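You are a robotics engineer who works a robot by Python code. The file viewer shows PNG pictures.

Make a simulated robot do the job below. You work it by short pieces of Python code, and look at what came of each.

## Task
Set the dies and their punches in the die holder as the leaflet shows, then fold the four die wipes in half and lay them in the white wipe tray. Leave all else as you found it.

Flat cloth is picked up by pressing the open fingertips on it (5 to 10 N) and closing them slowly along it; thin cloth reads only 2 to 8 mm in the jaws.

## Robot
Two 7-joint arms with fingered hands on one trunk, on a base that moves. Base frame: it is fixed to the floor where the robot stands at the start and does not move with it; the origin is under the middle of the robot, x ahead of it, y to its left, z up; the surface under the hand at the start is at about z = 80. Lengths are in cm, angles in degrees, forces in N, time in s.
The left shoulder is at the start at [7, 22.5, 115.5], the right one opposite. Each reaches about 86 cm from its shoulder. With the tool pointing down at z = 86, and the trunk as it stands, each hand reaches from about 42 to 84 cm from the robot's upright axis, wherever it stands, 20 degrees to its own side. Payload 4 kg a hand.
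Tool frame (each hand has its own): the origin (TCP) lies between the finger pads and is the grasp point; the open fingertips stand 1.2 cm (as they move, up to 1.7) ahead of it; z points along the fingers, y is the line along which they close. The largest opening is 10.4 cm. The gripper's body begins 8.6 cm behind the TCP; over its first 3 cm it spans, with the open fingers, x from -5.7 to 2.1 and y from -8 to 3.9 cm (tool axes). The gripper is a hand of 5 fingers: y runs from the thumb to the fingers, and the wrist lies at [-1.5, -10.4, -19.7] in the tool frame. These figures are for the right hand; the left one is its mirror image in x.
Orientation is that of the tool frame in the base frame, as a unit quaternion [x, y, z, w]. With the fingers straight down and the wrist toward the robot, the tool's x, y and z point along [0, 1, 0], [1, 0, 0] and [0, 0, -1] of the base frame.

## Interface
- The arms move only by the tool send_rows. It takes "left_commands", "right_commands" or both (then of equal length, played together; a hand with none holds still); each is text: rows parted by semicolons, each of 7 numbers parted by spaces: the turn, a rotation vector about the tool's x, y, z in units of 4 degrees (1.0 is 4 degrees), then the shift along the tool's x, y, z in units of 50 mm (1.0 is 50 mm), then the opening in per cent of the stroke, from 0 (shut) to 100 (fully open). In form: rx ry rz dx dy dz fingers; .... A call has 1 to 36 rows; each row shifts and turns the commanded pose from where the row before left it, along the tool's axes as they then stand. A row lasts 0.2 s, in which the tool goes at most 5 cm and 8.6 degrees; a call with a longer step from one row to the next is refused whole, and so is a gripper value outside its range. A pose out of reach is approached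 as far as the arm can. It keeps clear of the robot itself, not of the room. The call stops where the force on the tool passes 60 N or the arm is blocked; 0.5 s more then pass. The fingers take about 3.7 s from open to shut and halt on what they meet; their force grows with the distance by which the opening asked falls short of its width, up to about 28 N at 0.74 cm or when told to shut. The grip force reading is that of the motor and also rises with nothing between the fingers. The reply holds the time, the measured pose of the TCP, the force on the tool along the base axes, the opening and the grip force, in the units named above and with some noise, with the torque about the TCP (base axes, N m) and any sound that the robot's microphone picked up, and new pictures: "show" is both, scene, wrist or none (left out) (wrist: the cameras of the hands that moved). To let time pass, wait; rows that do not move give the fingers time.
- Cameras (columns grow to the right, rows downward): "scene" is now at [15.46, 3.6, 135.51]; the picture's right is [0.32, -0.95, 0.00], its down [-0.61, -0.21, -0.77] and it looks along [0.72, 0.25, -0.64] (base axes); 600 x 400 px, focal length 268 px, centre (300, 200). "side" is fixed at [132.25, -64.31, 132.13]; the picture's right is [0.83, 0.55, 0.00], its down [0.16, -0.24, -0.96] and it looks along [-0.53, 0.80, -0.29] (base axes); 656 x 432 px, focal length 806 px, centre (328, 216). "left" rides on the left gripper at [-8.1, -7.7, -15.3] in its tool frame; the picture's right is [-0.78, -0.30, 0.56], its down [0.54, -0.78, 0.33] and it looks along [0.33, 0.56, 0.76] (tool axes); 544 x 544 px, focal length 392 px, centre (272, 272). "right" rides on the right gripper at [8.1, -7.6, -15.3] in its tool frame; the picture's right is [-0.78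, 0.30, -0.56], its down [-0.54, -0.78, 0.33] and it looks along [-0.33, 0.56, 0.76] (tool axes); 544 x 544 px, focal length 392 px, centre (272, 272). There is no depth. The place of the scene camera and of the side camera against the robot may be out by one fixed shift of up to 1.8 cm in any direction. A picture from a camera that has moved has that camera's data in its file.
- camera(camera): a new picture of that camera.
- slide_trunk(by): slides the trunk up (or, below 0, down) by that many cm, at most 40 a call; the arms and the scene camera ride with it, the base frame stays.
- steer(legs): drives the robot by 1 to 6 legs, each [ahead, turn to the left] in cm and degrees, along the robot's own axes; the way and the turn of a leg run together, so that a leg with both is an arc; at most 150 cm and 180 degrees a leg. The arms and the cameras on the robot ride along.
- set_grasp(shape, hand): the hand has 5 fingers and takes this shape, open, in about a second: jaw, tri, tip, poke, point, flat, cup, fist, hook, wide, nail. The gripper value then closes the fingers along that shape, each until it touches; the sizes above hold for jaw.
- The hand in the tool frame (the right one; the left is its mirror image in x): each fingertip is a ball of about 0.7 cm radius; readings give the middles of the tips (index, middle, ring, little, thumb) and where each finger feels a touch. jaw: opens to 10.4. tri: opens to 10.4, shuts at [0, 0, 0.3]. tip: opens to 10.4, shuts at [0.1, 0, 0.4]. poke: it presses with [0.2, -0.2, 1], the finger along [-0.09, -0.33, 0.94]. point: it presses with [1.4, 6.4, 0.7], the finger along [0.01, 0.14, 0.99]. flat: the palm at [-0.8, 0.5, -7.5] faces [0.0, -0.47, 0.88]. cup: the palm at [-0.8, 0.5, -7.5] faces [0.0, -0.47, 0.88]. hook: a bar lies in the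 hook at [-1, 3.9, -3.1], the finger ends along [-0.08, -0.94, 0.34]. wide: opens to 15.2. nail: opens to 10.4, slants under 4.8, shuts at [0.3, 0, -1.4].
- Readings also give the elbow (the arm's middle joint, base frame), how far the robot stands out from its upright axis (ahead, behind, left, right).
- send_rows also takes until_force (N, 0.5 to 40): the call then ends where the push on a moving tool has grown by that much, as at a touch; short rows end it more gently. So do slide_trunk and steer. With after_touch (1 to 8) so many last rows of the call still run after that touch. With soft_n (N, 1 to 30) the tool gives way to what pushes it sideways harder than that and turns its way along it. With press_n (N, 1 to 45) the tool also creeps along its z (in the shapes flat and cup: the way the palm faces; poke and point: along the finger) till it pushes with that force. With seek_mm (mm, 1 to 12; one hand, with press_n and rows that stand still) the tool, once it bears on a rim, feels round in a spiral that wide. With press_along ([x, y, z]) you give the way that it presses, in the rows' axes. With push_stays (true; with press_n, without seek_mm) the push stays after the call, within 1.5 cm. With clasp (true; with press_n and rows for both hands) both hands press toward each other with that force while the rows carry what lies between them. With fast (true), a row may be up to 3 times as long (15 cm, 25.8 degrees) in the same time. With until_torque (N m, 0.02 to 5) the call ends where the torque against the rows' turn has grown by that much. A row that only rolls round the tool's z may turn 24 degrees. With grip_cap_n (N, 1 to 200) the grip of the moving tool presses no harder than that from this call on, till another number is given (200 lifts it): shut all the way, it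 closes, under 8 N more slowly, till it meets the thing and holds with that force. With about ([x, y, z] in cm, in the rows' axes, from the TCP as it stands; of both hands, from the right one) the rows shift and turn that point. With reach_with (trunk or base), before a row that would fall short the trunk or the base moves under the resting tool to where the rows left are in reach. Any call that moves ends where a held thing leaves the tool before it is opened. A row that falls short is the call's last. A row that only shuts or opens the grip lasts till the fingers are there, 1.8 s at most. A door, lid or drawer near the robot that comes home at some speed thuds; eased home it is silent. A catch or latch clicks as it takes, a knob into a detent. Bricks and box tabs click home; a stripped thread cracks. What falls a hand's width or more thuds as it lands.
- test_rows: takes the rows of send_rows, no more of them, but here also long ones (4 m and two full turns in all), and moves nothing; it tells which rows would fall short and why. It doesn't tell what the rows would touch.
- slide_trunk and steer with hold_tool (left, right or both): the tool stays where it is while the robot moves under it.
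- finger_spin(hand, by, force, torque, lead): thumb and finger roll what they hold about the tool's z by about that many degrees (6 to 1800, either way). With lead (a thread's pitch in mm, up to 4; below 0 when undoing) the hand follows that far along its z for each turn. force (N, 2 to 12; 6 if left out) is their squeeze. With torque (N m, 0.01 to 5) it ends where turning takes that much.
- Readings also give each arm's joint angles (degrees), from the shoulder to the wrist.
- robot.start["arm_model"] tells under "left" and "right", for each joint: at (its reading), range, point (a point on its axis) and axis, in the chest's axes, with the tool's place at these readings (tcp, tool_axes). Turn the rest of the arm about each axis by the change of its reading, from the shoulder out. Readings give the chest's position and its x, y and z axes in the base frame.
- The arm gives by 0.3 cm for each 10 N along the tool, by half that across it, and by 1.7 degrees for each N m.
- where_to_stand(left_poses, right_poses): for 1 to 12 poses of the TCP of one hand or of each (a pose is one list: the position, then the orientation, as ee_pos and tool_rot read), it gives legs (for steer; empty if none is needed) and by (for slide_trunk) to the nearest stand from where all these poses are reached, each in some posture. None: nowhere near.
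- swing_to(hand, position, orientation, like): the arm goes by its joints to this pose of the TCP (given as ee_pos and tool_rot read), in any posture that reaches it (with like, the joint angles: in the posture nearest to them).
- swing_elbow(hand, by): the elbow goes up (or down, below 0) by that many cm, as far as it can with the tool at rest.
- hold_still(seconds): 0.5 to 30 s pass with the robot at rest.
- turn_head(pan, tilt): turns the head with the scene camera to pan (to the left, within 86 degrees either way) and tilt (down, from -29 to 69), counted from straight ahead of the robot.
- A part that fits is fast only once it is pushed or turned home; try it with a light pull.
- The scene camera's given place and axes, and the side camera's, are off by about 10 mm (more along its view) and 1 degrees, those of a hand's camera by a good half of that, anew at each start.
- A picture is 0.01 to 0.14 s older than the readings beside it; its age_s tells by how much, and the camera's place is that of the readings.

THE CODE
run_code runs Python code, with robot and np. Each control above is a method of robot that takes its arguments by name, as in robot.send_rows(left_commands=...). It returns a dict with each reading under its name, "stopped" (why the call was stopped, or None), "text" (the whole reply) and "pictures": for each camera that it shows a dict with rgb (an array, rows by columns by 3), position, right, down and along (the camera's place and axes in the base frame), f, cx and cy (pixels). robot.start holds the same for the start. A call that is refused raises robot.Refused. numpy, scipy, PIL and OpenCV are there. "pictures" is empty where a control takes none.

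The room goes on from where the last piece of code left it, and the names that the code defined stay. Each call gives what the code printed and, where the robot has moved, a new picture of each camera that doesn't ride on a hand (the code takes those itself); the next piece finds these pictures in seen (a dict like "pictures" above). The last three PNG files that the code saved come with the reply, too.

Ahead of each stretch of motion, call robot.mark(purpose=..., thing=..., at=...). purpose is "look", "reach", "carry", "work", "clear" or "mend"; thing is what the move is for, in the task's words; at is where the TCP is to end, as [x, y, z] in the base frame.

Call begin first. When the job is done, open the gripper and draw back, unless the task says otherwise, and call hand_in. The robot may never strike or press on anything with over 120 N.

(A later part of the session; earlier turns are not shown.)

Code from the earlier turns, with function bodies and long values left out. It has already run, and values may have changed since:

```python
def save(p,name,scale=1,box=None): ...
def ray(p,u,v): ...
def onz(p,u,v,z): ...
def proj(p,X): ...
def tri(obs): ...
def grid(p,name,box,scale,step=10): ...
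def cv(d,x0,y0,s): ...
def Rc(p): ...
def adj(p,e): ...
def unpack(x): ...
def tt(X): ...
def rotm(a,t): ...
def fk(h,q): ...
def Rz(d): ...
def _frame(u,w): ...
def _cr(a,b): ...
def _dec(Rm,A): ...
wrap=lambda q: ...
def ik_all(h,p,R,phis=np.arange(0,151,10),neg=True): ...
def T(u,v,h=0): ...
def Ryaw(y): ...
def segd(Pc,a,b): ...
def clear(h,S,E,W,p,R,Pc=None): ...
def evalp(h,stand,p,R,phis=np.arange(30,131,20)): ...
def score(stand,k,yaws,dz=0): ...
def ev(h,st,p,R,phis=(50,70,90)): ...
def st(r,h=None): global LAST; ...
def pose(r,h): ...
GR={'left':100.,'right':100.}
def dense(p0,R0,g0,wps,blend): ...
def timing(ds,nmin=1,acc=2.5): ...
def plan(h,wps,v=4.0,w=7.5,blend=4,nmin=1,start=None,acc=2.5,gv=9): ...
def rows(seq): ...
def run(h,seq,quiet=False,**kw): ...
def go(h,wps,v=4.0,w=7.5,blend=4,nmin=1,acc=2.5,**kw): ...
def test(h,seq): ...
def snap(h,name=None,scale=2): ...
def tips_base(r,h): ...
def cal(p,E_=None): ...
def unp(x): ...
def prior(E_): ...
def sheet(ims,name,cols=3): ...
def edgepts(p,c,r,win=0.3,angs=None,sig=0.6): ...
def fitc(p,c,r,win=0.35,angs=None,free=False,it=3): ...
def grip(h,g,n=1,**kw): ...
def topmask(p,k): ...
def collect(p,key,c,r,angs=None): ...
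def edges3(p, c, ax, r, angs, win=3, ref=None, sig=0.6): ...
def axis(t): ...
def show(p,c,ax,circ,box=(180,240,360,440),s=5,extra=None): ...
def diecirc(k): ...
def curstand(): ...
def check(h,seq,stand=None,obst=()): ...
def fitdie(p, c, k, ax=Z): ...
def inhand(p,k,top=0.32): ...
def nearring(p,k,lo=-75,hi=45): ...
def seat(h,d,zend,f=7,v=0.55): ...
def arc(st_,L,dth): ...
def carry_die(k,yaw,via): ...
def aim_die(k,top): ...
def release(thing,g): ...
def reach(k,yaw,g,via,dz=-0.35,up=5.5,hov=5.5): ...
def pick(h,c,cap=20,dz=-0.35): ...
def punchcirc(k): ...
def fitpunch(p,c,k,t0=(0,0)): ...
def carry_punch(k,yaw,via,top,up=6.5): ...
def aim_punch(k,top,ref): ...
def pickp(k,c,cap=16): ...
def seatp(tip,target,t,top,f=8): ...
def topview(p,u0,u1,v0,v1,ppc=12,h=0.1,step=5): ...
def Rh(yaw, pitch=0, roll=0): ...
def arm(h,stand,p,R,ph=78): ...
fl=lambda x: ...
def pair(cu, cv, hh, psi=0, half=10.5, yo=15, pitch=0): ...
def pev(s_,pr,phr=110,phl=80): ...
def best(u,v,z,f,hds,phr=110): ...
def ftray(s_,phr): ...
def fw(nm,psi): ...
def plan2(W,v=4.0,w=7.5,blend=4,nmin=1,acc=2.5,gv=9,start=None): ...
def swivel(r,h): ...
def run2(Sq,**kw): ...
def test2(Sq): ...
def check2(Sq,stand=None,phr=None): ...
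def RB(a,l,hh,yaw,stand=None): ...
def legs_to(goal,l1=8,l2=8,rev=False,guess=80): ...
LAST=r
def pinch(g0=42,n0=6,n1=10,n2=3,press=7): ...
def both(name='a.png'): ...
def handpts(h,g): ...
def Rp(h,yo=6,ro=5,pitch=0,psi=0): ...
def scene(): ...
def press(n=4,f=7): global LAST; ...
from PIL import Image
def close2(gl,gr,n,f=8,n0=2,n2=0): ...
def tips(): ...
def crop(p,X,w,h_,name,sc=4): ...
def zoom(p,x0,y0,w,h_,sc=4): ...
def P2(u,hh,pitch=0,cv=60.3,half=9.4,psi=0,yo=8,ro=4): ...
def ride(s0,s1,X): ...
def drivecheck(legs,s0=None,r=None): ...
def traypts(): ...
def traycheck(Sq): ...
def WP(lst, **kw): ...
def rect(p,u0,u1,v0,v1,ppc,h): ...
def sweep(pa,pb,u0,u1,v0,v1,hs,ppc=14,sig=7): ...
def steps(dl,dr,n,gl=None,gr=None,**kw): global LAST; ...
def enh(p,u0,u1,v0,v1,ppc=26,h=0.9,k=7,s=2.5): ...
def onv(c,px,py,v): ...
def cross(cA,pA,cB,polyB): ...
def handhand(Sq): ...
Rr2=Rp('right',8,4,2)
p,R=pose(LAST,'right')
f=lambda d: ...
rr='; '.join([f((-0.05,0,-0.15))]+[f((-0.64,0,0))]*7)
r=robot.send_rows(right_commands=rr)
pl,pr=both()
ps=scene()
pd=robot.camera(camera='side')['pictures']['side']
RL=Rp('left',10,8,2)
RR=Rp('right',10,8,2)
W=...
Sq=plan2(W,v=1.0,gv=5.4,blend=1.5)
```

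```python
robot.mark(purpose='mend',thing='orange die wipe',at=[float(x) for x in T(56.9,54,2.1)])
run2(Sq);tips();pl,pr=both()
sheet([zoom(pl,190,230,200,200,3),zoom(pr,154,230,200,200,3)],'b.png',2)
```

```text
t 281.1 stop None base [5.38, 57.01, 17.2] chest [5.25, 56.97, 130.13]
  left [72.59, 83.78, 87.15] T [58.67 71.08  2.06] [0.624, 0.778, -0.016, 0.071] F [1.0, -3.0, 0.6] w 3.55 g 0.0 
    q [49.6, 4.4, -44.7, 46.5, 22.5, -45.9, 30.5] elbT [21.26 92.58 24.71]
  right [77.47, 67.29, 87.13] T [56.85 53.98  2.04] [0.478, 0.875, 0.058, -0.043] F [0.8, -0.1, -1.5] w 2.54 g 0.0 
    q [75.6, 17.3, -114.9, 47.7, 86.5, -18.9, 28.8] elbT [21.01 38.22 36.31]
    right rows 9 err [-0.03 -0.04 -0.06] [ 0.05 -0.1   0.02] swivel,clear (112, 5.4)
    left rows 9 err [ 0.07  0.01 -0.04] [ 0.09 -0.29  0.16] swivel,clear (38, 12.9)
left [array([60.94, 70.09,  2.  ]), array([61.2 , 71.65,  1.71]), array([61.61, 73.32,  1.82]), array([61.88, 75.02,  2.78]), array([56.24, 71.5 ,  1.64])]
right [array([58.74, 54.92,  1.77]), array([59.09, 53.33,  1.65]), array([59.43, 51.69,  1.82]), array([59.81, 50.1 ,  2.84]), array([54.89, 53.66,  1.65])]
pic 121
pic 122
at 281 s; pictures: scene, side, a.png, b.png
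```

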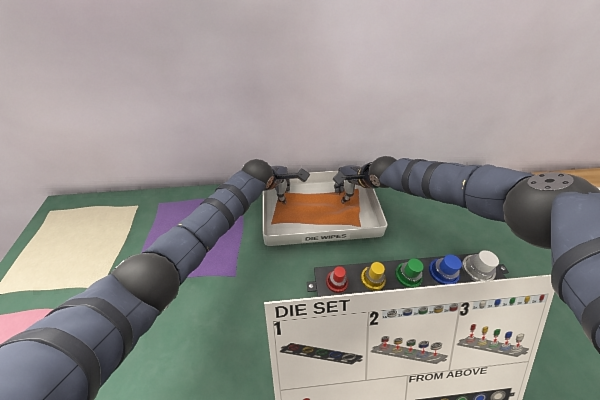

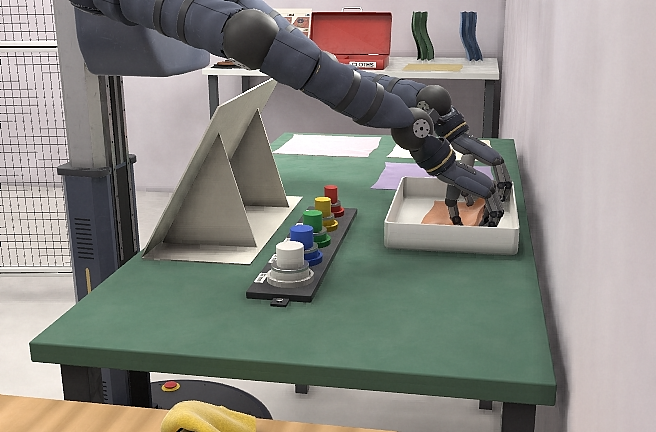

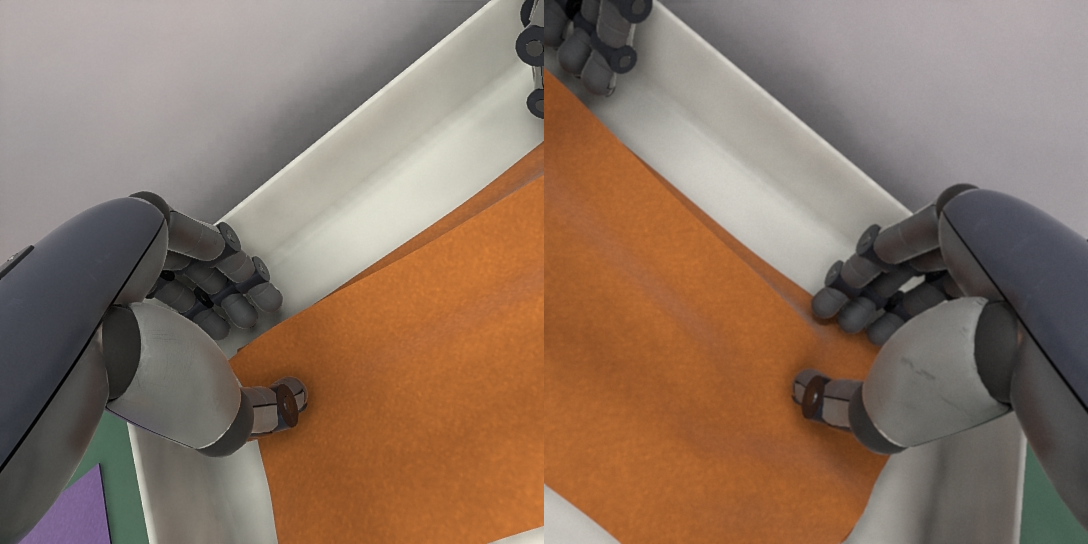

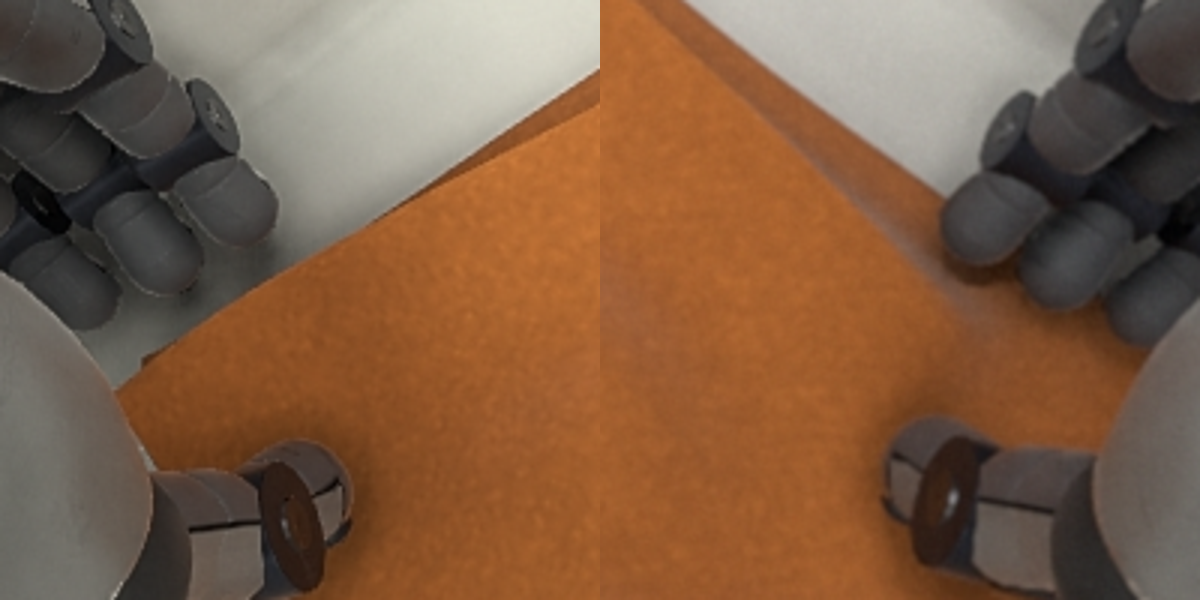

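```python
r=steps((0,0,0),(0,0,0),7,0,0);r=steps((0,0,0),(0,0,0),2,0,0);tips();pl,pr=both()
sheet([zoom(pl,190,230,200,200,3),zoom(pr,154,230,200,200,3)],'b.png',2)
```

```text
t 281.9 stopped in row 1 (right hand): the held thing left the tool; the commanded pose is now the measured one [(array([58.67, 71.09,  2.08]), [1.0, -2.8, 0.4], 2.67, 0.1), (array([56.86, 53.99,  2.04]), [0.8, -0.2, -1.4], 1.91, 0.0)]
t 287.2 None [(array([58.65, 71.09,  2.12]), [0.6, -3.5, 1.3], 0.0, 28.0), (array([56.84, 53.97,  2.06]), [0.8, -0.2, -1.3], 0.0, 27.7)]
left [array([59.12, 70.37,  1.83]), array([58.89, 72.3 ,  1.48]), array([59.14, 73.83,  1.7 ]), array([59.52, 75.49,  2.84]), array([58.06, 71.11,  1.74])]
right [array([56.91, 54.71,  1.79]), array([57.11, 53.08,  1.43]), array([57.35, 51.28,  1.69]), array([57.72, 49.65,  2.62]), array([56.99, 53.83,  1.81])]
pic 123
pic 124
at 287 s; pictures: scene, side, a.png, b.png
```

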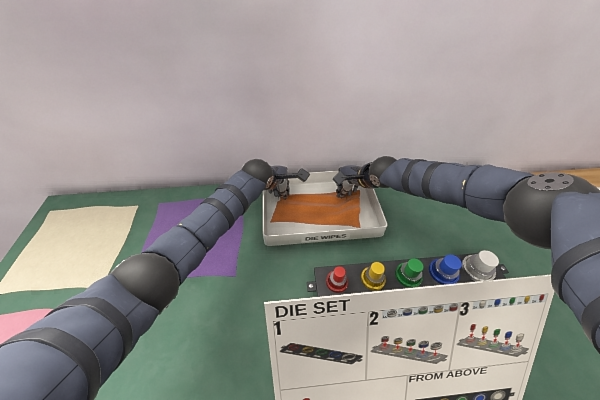

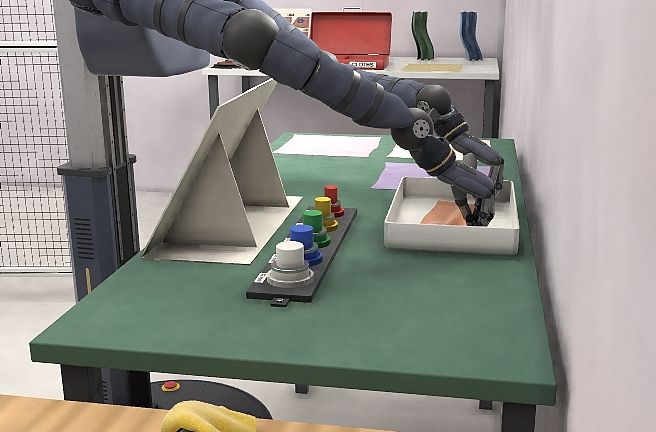

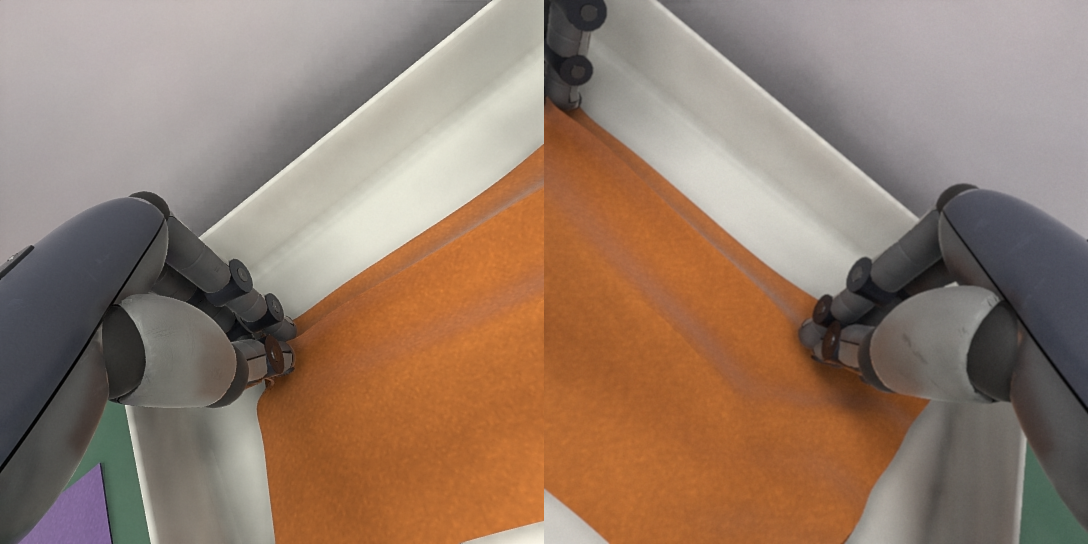

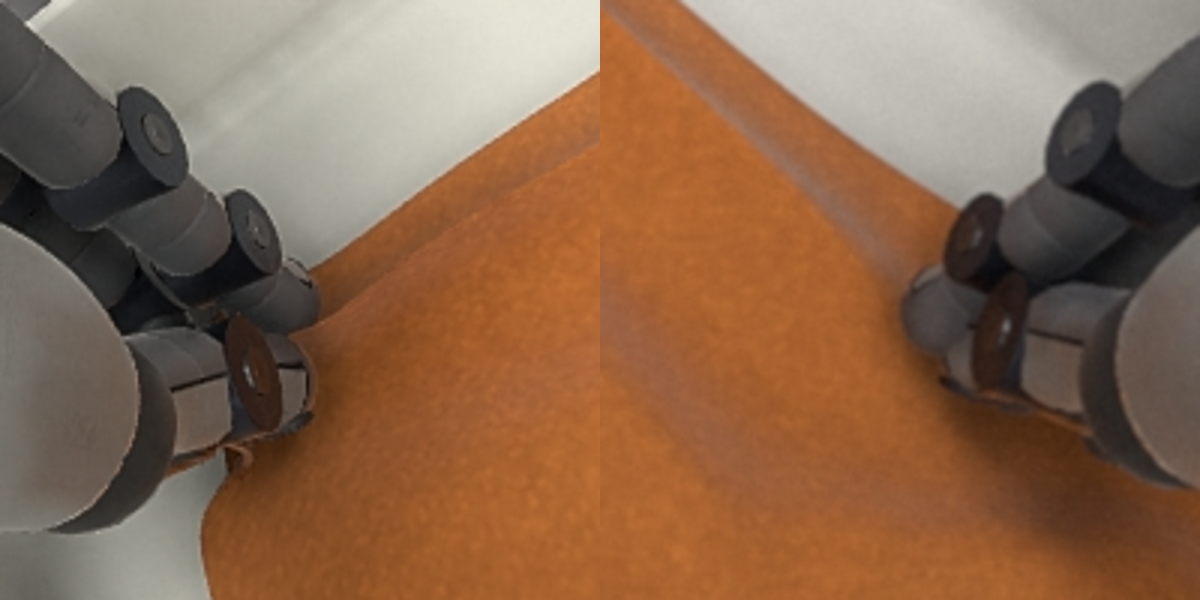

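```python
W={'right':[(T(56.85,53.98,2.9),RR,14),(T(56.9,53.9,3.4),RR,42)],'left':[(T(58.6,71.1,2.6),RL,0),(T(58.2,71.1,6.2),RL,0)]}
Sq=plan2(W,v=0.9,gv=5.4,blend=1);traycheck(Sq);handhand(Sq)
run2(Sq);tips();pl,pr=both()
pd=robot.camera(camera='side')['pictures']['side'];pd['cam']='side';ps=scene()
sheet([zoom(pd,410,165,105,70,7),zoom(ps,268,165,105,70,7)],'b.png',2)
```

```text
right tray clear (2.3, 11)
left tray clear (0.8, 0)
hand-hand 2.4
t 296.7 stop None base [5.38, 57.01, 17.2] chest [5.25, 56.98, 130.13]
  left [72.18, 83.66, 91.23] T [58.24 71.12  6.14] [0.624, 0.778, -0.02, 0.069] F [0.7, -3.3, -1.9] w 0.0 g 27.6 
    q [50.1, 6.7, -43.7, 55.2, 22.9, -53.9, 31.6] elbT [21.52 93.98 25.01]
  right [77.53, 67.28, 88.46] T [56.91 53.94  3.37] [0.478, 0.875, 0.058, -0.043] F [-0.1, 0.4, -2.8] w 4.24 g 0.0 
    q [77.4, 18.4, -115.1, 50.1, 85.1, -19.9, 30.9] elbT [21.09 37.64 37.21]
    right rows 11 err [-0.01  0.04 -0.03] [ 0.05 -0.1   0.02] swivel,clear (112, 6.2)
    left rows 11 err [ 0.03  0.04 -0.06] [-0.12  0.18  0.13] swivel,clear (38, 14.1)
left [array([58.7 , 70.4 ,  5.84]), array([58.49, 72.35,  5.56]), array([58.73, 73.86,  5.72]), array([59.12, 75.52,  6.85]), array([57.65, 71.14,  5.77])]
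right [array([59.67, 55.18,  3.23]), array([59.98, 53.4 ,  3.07]), array([60.28, 51.68,  3.09]), array([60.7 , 50.12,  4.19]), array([54.09, 53.47,  2.89])]
pic 125
pic 126
at 297 s; pictures: scene, side, a.png, b.png
```

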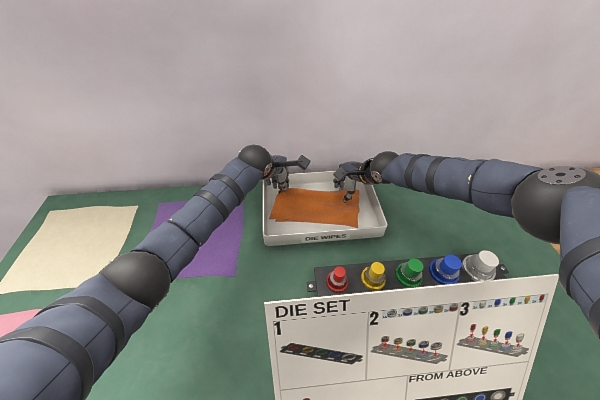

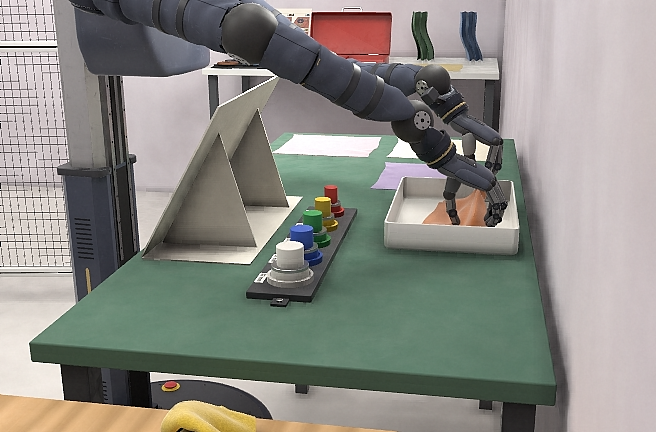

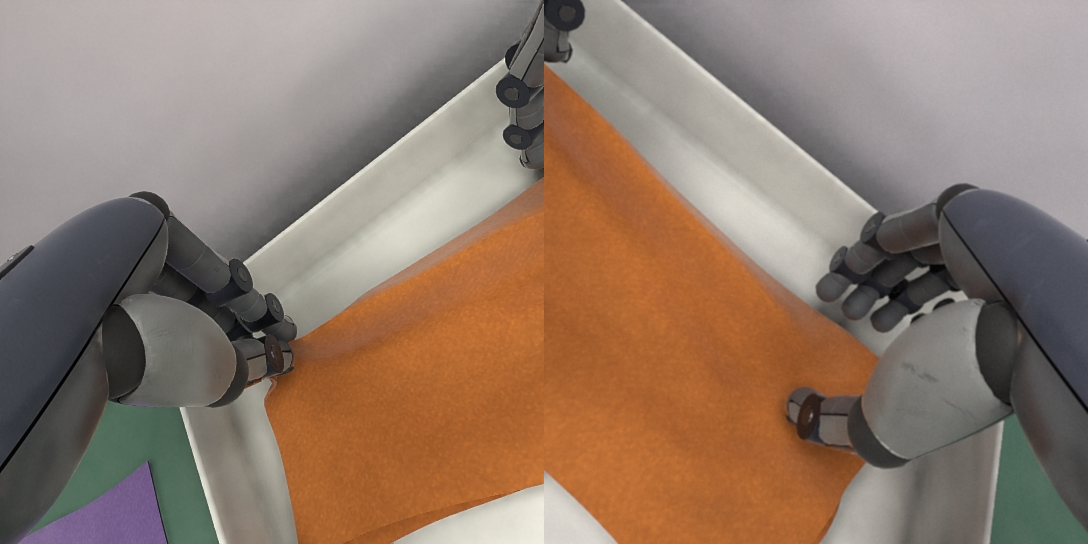

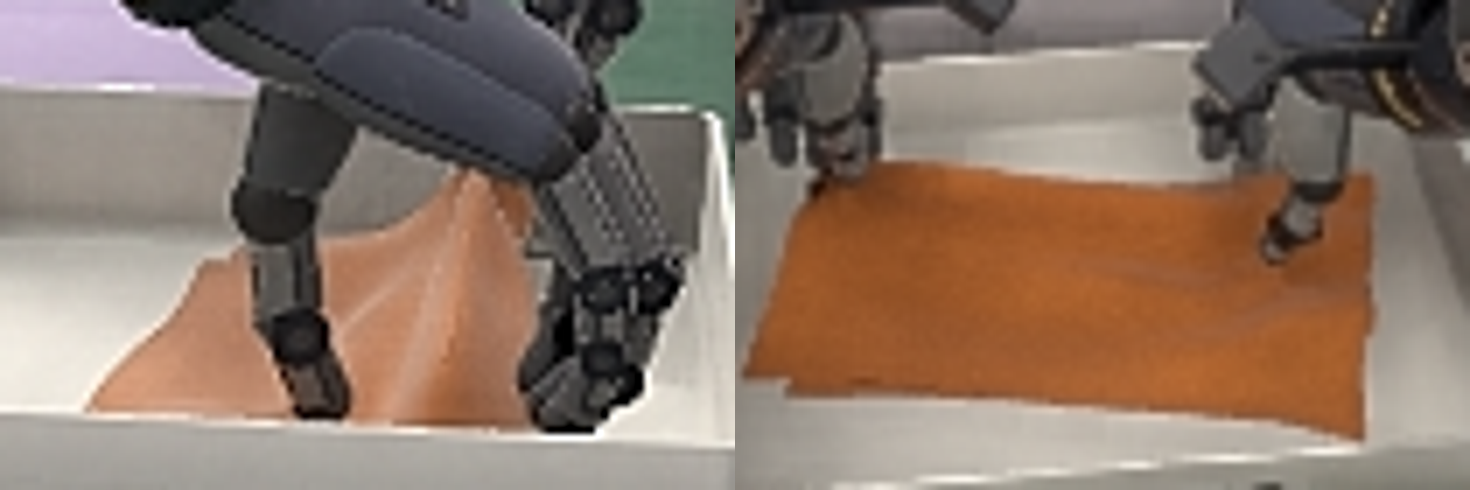

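```python
sheet([topview(pl,40,66,43,79,18,h=0.6),topview(pr,40,66,43,79,18,h=0.6),topview(ps,40,66,43,79,18,h=0.6),enh(pr,40,66,43,79,18,h=0.6,k=5)],'b.png',2)
Image.fromarray(zoom(pr,200,330,180,214,5)).save('a.png')
cd,cl,cr,cs=cal(pd),cal(pl),cal(pr),cal(ps);print(tt(cr['position']),tt(cl['position']),tt(cs['position']))
```

```text
[47.09 58.68 18.45] [48.59 66.4  22.01] [ 2.71 71.09 62.56]
at 297 s; pictures: b.png, a.png
```

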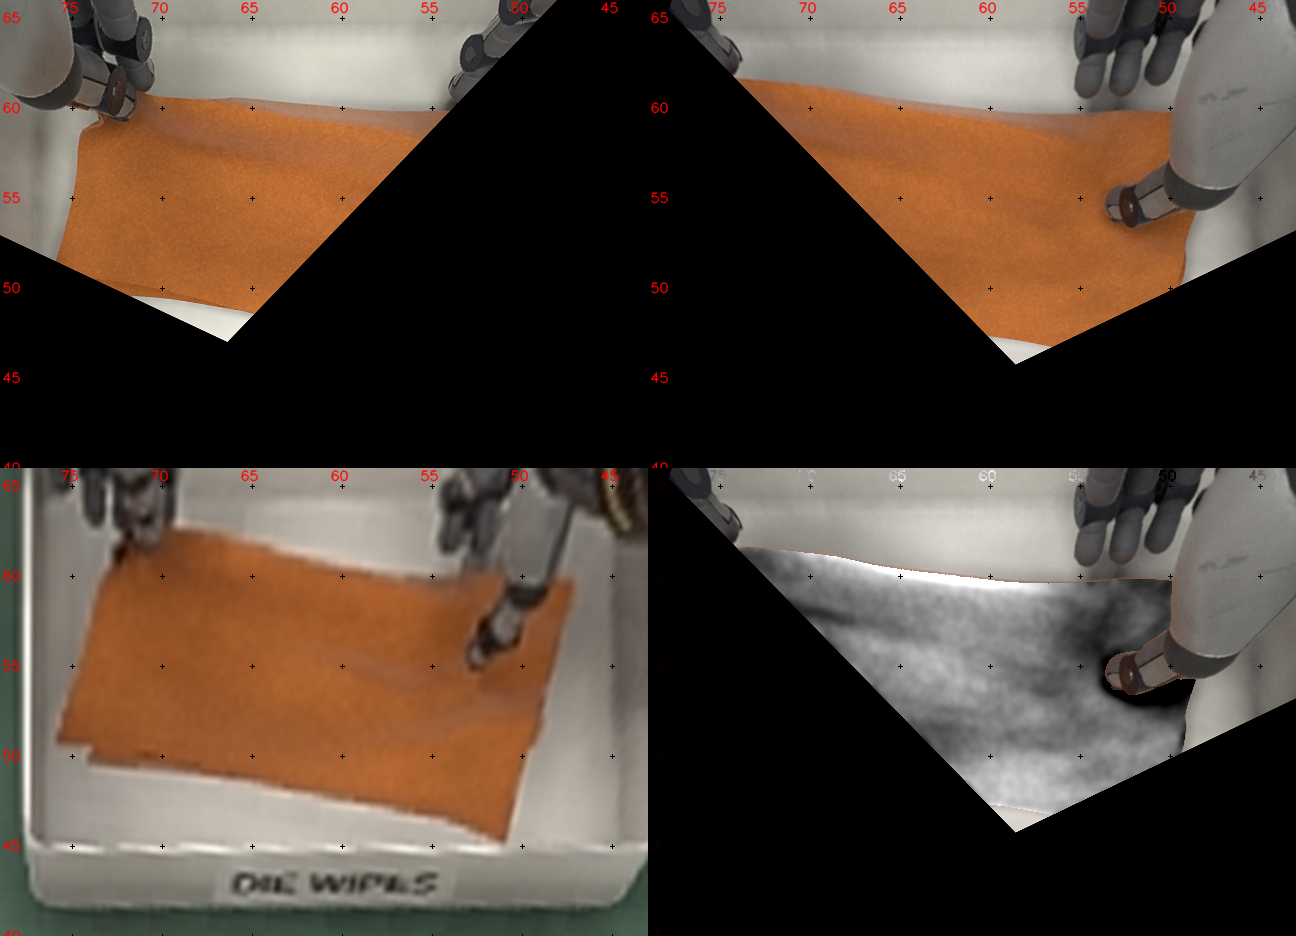

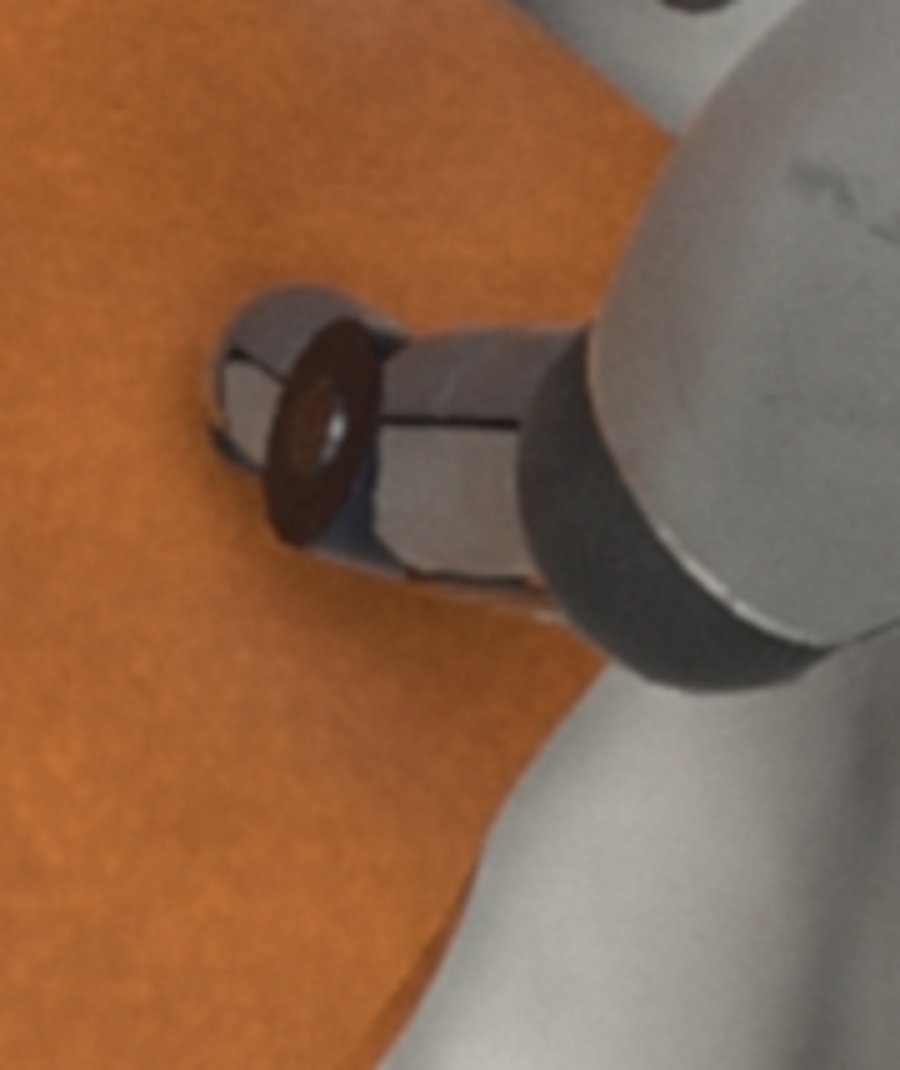

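```python
S=plan2({'right':[(T(56.2,53,6),RR,44),(T(51.5,50.5,9.5),Rp('right',8,4,1),55)]},v=1.6,gv=5.4,blend=1.5);traycheck(S);handhand(S)
run2(S);pl,pr=both()
sheet([topview(pr,40,66,43,79,18,h=0.6),enh(pr,40,66,43,79,18,h=0.6,k=5)],'b.png',2)
Image.fromarray(zoom(pr,160,230,160,260,5)).save('c.png')
```

```text
right tray clear (2.3, 0)
hand-hand 2.9
t 298.9 stop None base [5.38, 57.01, 17.2] chest [5.26, 56.99, 130.22]
  left [72.19, 83.65, 91.21] T [58.25 71.11  6.12] [0.624, 0.778, -0.02, 0.069] F [1.0, -2.8, -2.0] w 0.0 g 28.0 
    q [50.1, 6.6, -43.7, 55.0, 22.9, -53.7, 31.5] elbT [21.48 93.89 25.11]
  right [73.91, 61.99, 94.62] T [51.53 50.45  9.53] [0.494, 0.869, 0.026, -0.024] F [2.5, 0.5, -1.5] w 5.59 g 0.0 
    q [89.5, 31.3, -119.9, 76.7, 64.0, -29.2, 56.2] elbT [18.61 30.88 43.91]
    right rows 9 err [ 0.05 -0.04  0.03] [-0.13  0.29  0.21] swivel,clear (115, 10.7)
pic 127
pic 128
at 299 s; pictures: scene, side, a.png, b.png, c.png
```

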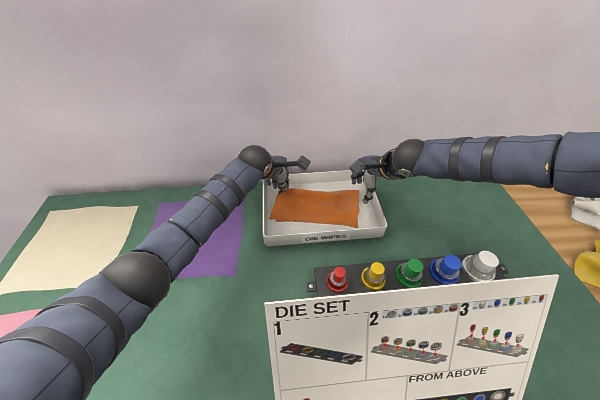

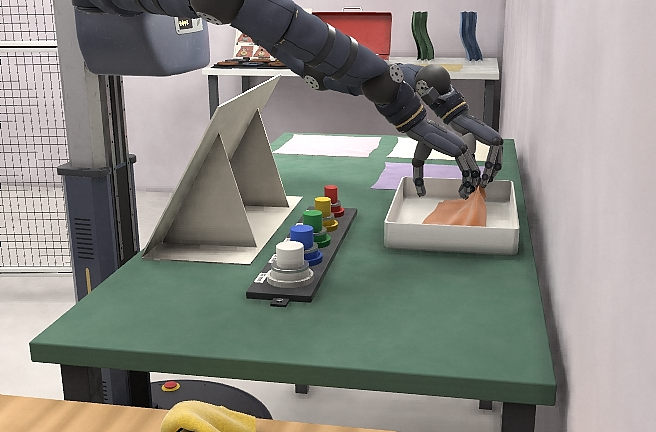

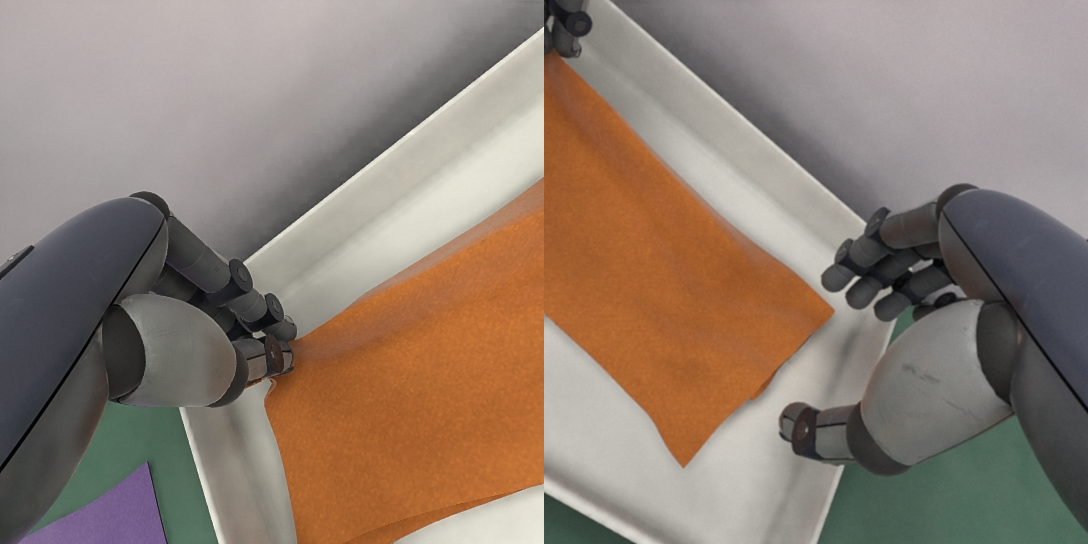

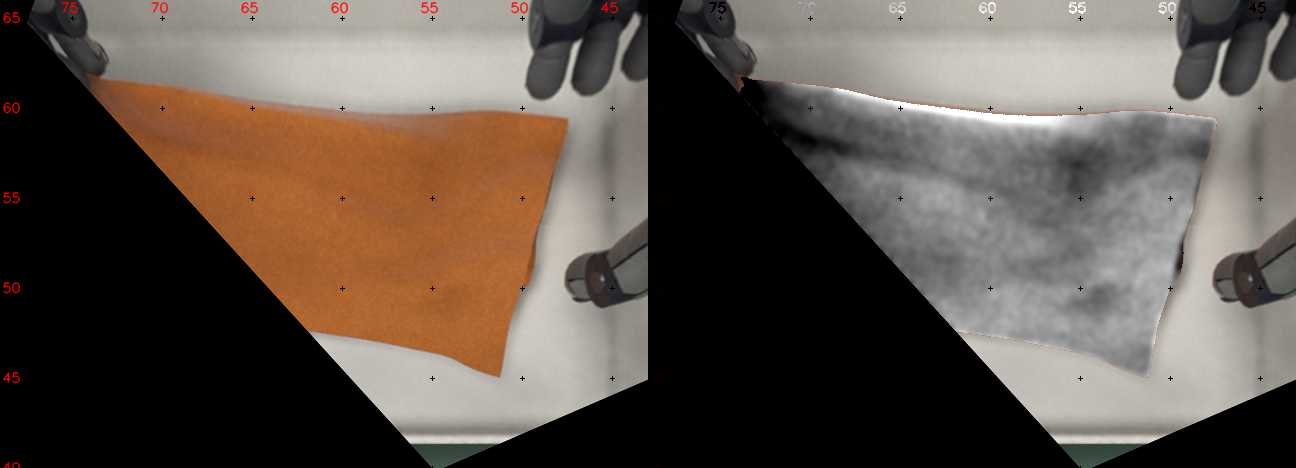

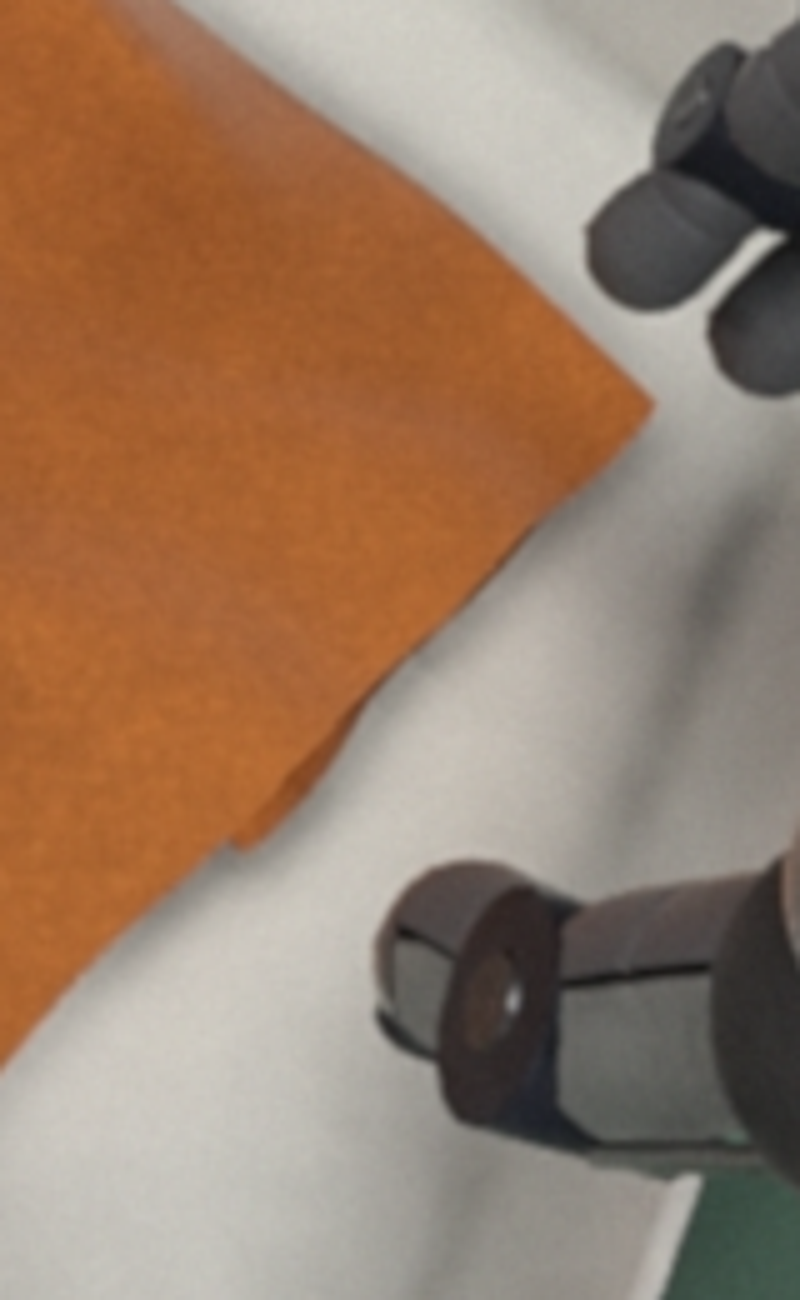

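```python
RRm=Rp('right',6,4,-3)
S=plan2({'right':[(T(57.2,52.2,6.3),RRm,50),(T(57.4,52.4,1.78),RRm,48)]},v=1.4,gv=5.4,blend=1.5);traycheck(S);handhand(S);check2(S)
```

```text
right tray clear (0.6, 11)
hand-hand 2.2
right phi 115 reach max 61.7 margin 27 arm clear 5.8 hand clear (19.6, 0)
at 299 s; pictures: none, as the robot has not moved
```

```python
RRm=Rp('right',6,4,-1.5)
S=plan2({'right':[(T(57.0,52.2,6.3),RRm,48),(T(57.35,52.4,1.76),RRm,46)]},v=1.4,gv=5.4,blend=1.5);traycheck(S);handhand(S)
run2(S);tips();pl,pr=both()
sheet([zoom(pl,344,0,200,200,3),zoom(pr,154,230,200,200,3)],'b.png',2)
```

```text
right tray clear (0.9, 11)
hand-hand 2.1
t 301.4 stop None base [5.38, 57.01, 17.2] chest [5.26, 56.98, 130.22]
  left [72.19, 83.65, 91.22] T [58.25 71.11  6.13] [0.624, 0.778, -0.02, 0.069] F [1.0, -2.9, -1.9] w 0.0 g 27.6 
    q [50.1, 6.6, -43.7, 55.0, 22.9, -53.7, 31.6] elbT [21.48 93.89 25.11]
  right [78.56, 66.01, 86.85] T [57.37 52.38  1.76] [0.511, 0.859, 0.013, -0.036] F [0.6, 0.7, -1.3] w 4.87 g 0.0 
    q [74.7, 14.7, -112.2, 41.8, 85.6, -26.4, 28.5] elbT [21.4  39.68 35.91]
    right rows 11 err [ 0.03 -0.01  0.  ] [ 0.27 -0.13  0.01] swivel,clear (110, 5.1)
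left [array([58.71, 70.38,  5.83]), array([58.49, 72.34,  5.55]), array([58.73, 73.85,  5.71]), array([59.13, 75.51,  6.84]), array([57.65, 71.13,  5.76])]
right [array([60.41, 53.31,  1.31]), array([60.71, 51.58,  1.25]), array([60.87, 49.88,  1.51]), array([61.28, 48.53,  2.56]), array([54.15, 52.08,  1.5 ])]
pic 129
pic 130
at 301 s; pictures: scene, side, a.png, b.png
```

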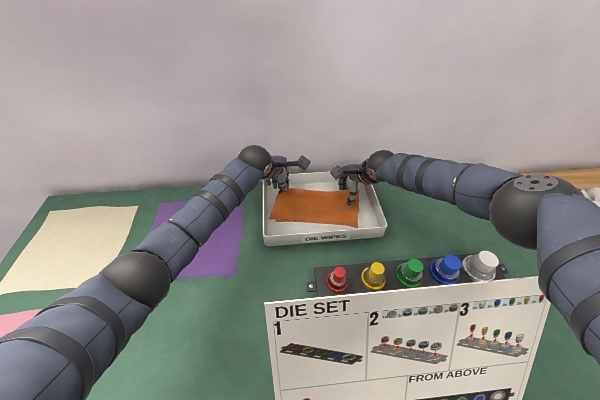

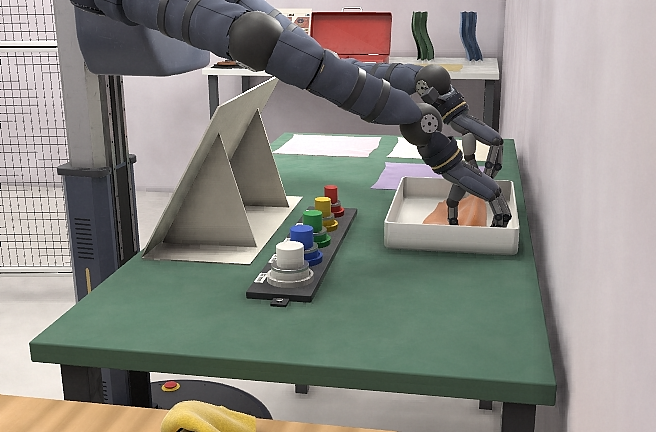

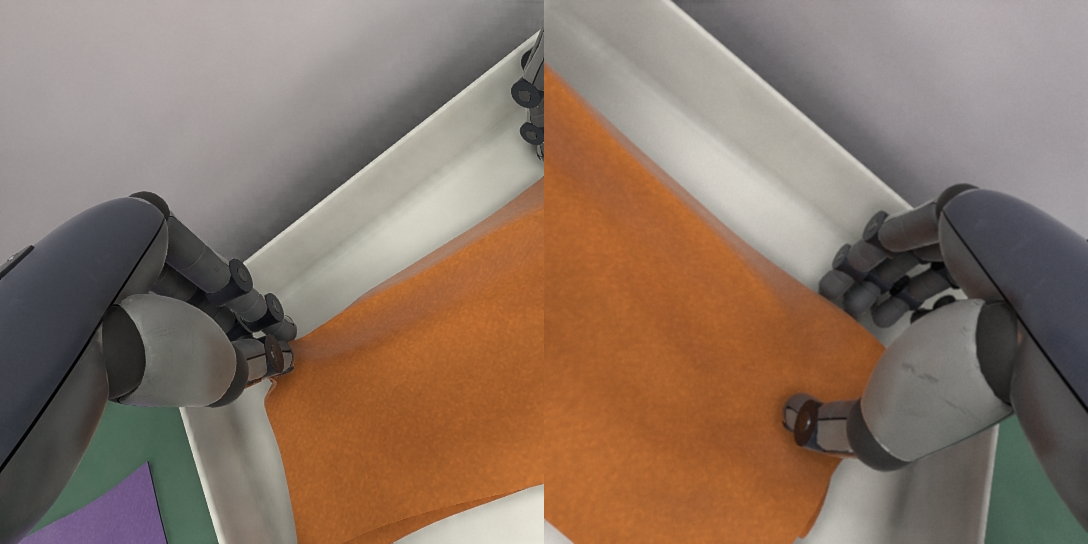

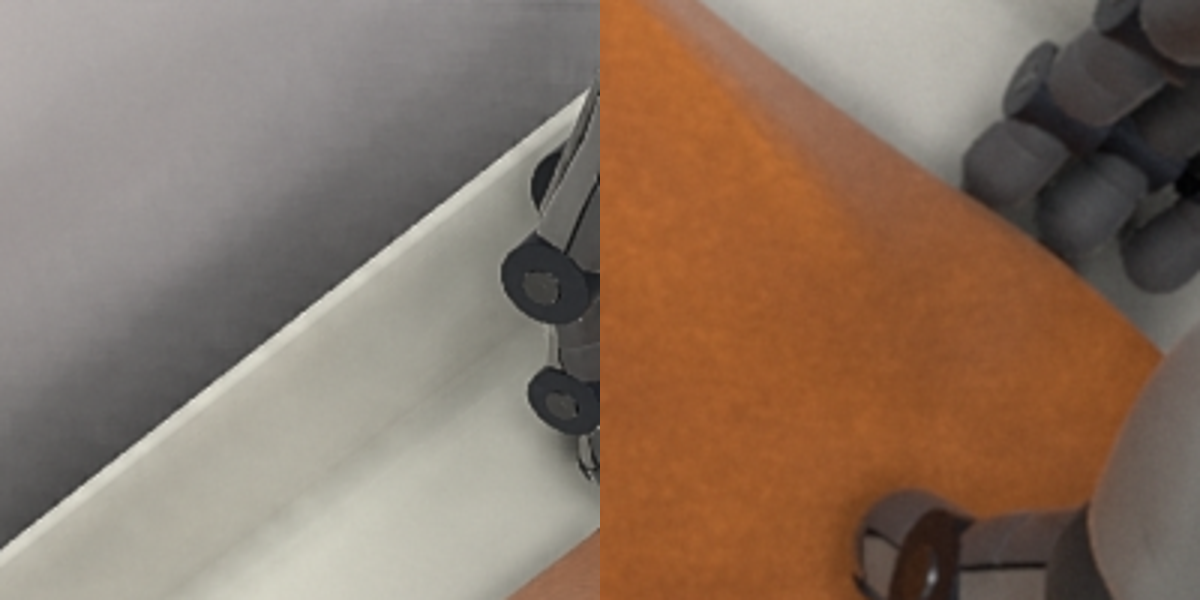

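```python
def shut(hs,goal=0,rate=6,f=None,n0=0,tries=4,hold=1):
    global LAST
    for k in range(tries):
        n=max(1,int(np.ceil(max(GR[h]-goal for h in hs)/rate)))
        cmd={h+'_commands':'; '.join('0 0 0 0 0 0 %.1f'%g for g in [GR[h]]*n0+list(np.linspace(GR[h],goal,n+1)[1:])+[goal]*hold) for h in hs}
        r=robot.send_rows(**cmd,**({'press_n':f} if f else {}));LAST=r
        print('t',r['time_s'],r['stopped'],[(tt(r[h+'_ee_pos']),r[h+'_wrist_force'],r[h+'_gripper_width'],r[h+'_grip_force']) for h in hs])
        if not r['stopped']:
            for h in hs: GR[h]=goal
            return r
        for h in hs: GR[h]=max(goal,min(GR[h],r[h+'_gripper_width']/10.4*100))
    return r
shut(['right']);tips();pl,pr=both()
sheet([zoom(pl,344,0,200,200,3),zoom(pr,154,230,200,200,3)],'b.png',2)
```

```text
t 304.1 None [(array([57.37, 52.4 ,  1.8 ]), [0.4, 0.8, -0.9], 0.99, 28.1)]
left [array([58.7 , 70.37,  5.83]), array([58.49, 72.33,  5.55]), array([58.73, 73.84,  5.71]), array([59.12, 75.5 ,  6.84]), array([57.65, 71.12,  5.76])]
right [array([58.74, 52.88,  1.34]), array([58.63, 51.36,  1.4 ]), array([58.61, 49.75,  1.62]), array([58.99, 48.2 ,  2.6 ]), array([57.3 , 52.51,  1.96])]
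pic 131
pic 132
at 304 s; pictures: scene, side, a.png, b.png
```

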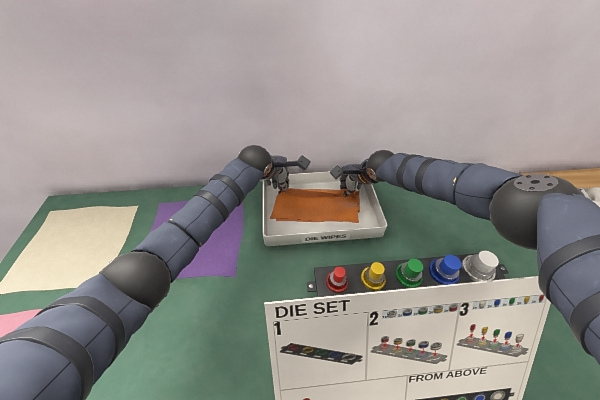

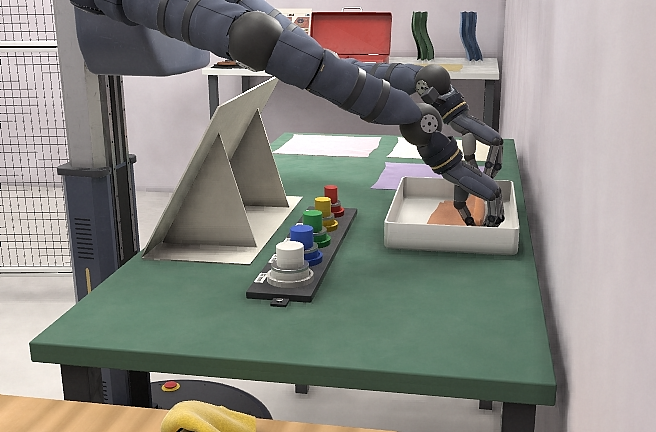

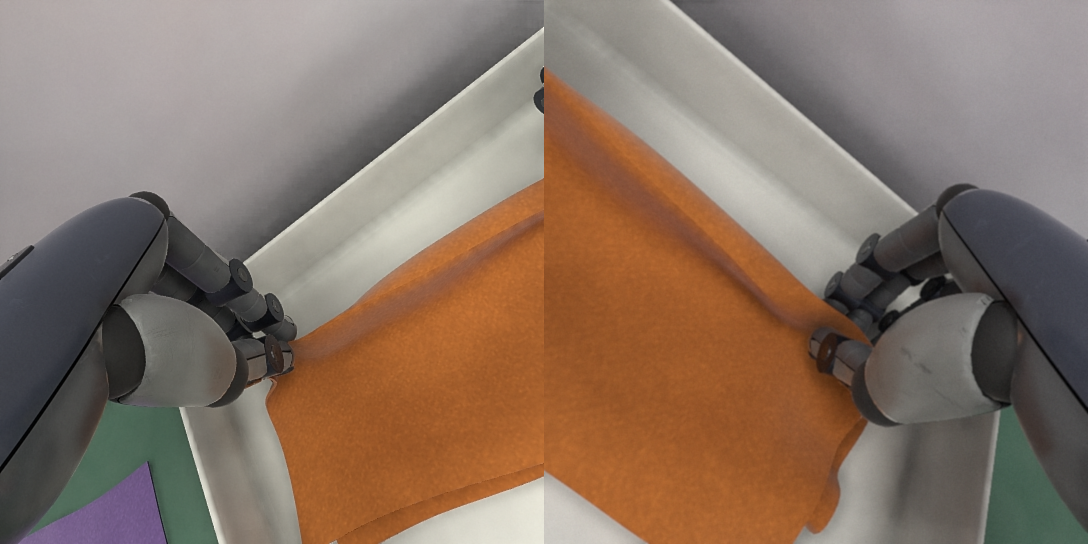

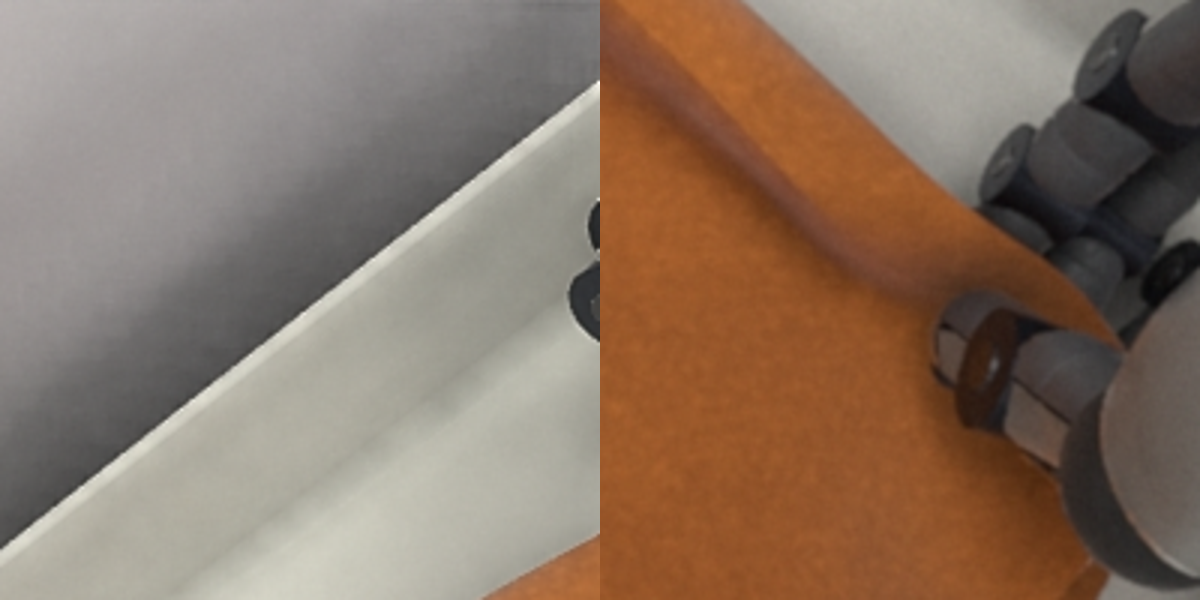

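```python
robot.mark(purpose='mend',thing='orange die wipe',at=[float(x) for x in T(50,52,15.5)])
RL=Rp('left',10,6,2);RR=Rp('right',6,4,0)
W={'right':[(T(56.5,52.3,7),RRm,0),(T(54,52.1,12),RR,0),(T(50.3,52,15.3),RR,0)],'left':[(T(57,71.1,9),RL,0),(T(54,71,13),RL,0),(T(50,70.9,15.8),RL,0)]}
Sq=plan2(W,v=1.5,blend=2);traycheck(Sq);handhand(Sq)
print([round(float(np.linalg.norm(a[0]-b[0])),1) for a,b in zip(Sq['left'],Sq['right'])])
run2(Sq);pl,pr=both();ps=scene();pd=robot.camera(camera='side')['pictures']['side'];pd['cam']='side'
sheet([zoom(pd,380,140,130,110,6),zoom(ps,258,140,130,110,6)],'b.png',2)
```

```text
right tray clear (1.8, 0)
left tray clear (1.6, 0)
hand-hand 1.7
[19.2, 19.2, 19.1, 19.0, 19.0, 18.9, 18.9, 18.9, 18.9, 18.9, 18.9, 18.9, 18.9, 18.9]
t 307.2 stop None base [5.38, 57.01, 17.2] chest [5.27, 56.96, 130.15]
  left [64.62, 80.32, 100.85] T [49.98 70.94 15.76] [0.625, 0.779, -0.008, 0.054] F [0.0, -2.6, -0.5] w 0.0 g 28.2 
    q [46.5, 13.9, -43.9, 88.8, 20.2, -79.3, 41.1] elbT [20.14 98.24 23.81]
  right [72.23, 63.0, 100.36] T [50.37 52.02 15.27] [0.515, 0.857, 0.02, -0.024] F [0.3, 0.2, -2.1] w 0.84 g 27.2 
    q [97.3, 32.3, -120.0, 84.7, 65.4, -37.0, 61.6] elbT [18.2  30.4  47.71]
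    right rows 13 err [ 0.06  0.05 -0.03] [-0.33 -0.32 -0.55] swivel,clear (114, 14.2)
    left rows 13 err [-0.03  0.03 -0.04] [ 0.18 -0.11  0.1 ] swivel,clear (40, 13.5)
pic 133
pic 134
at 308 s; pictures: scene, side, a.png, b.png
```

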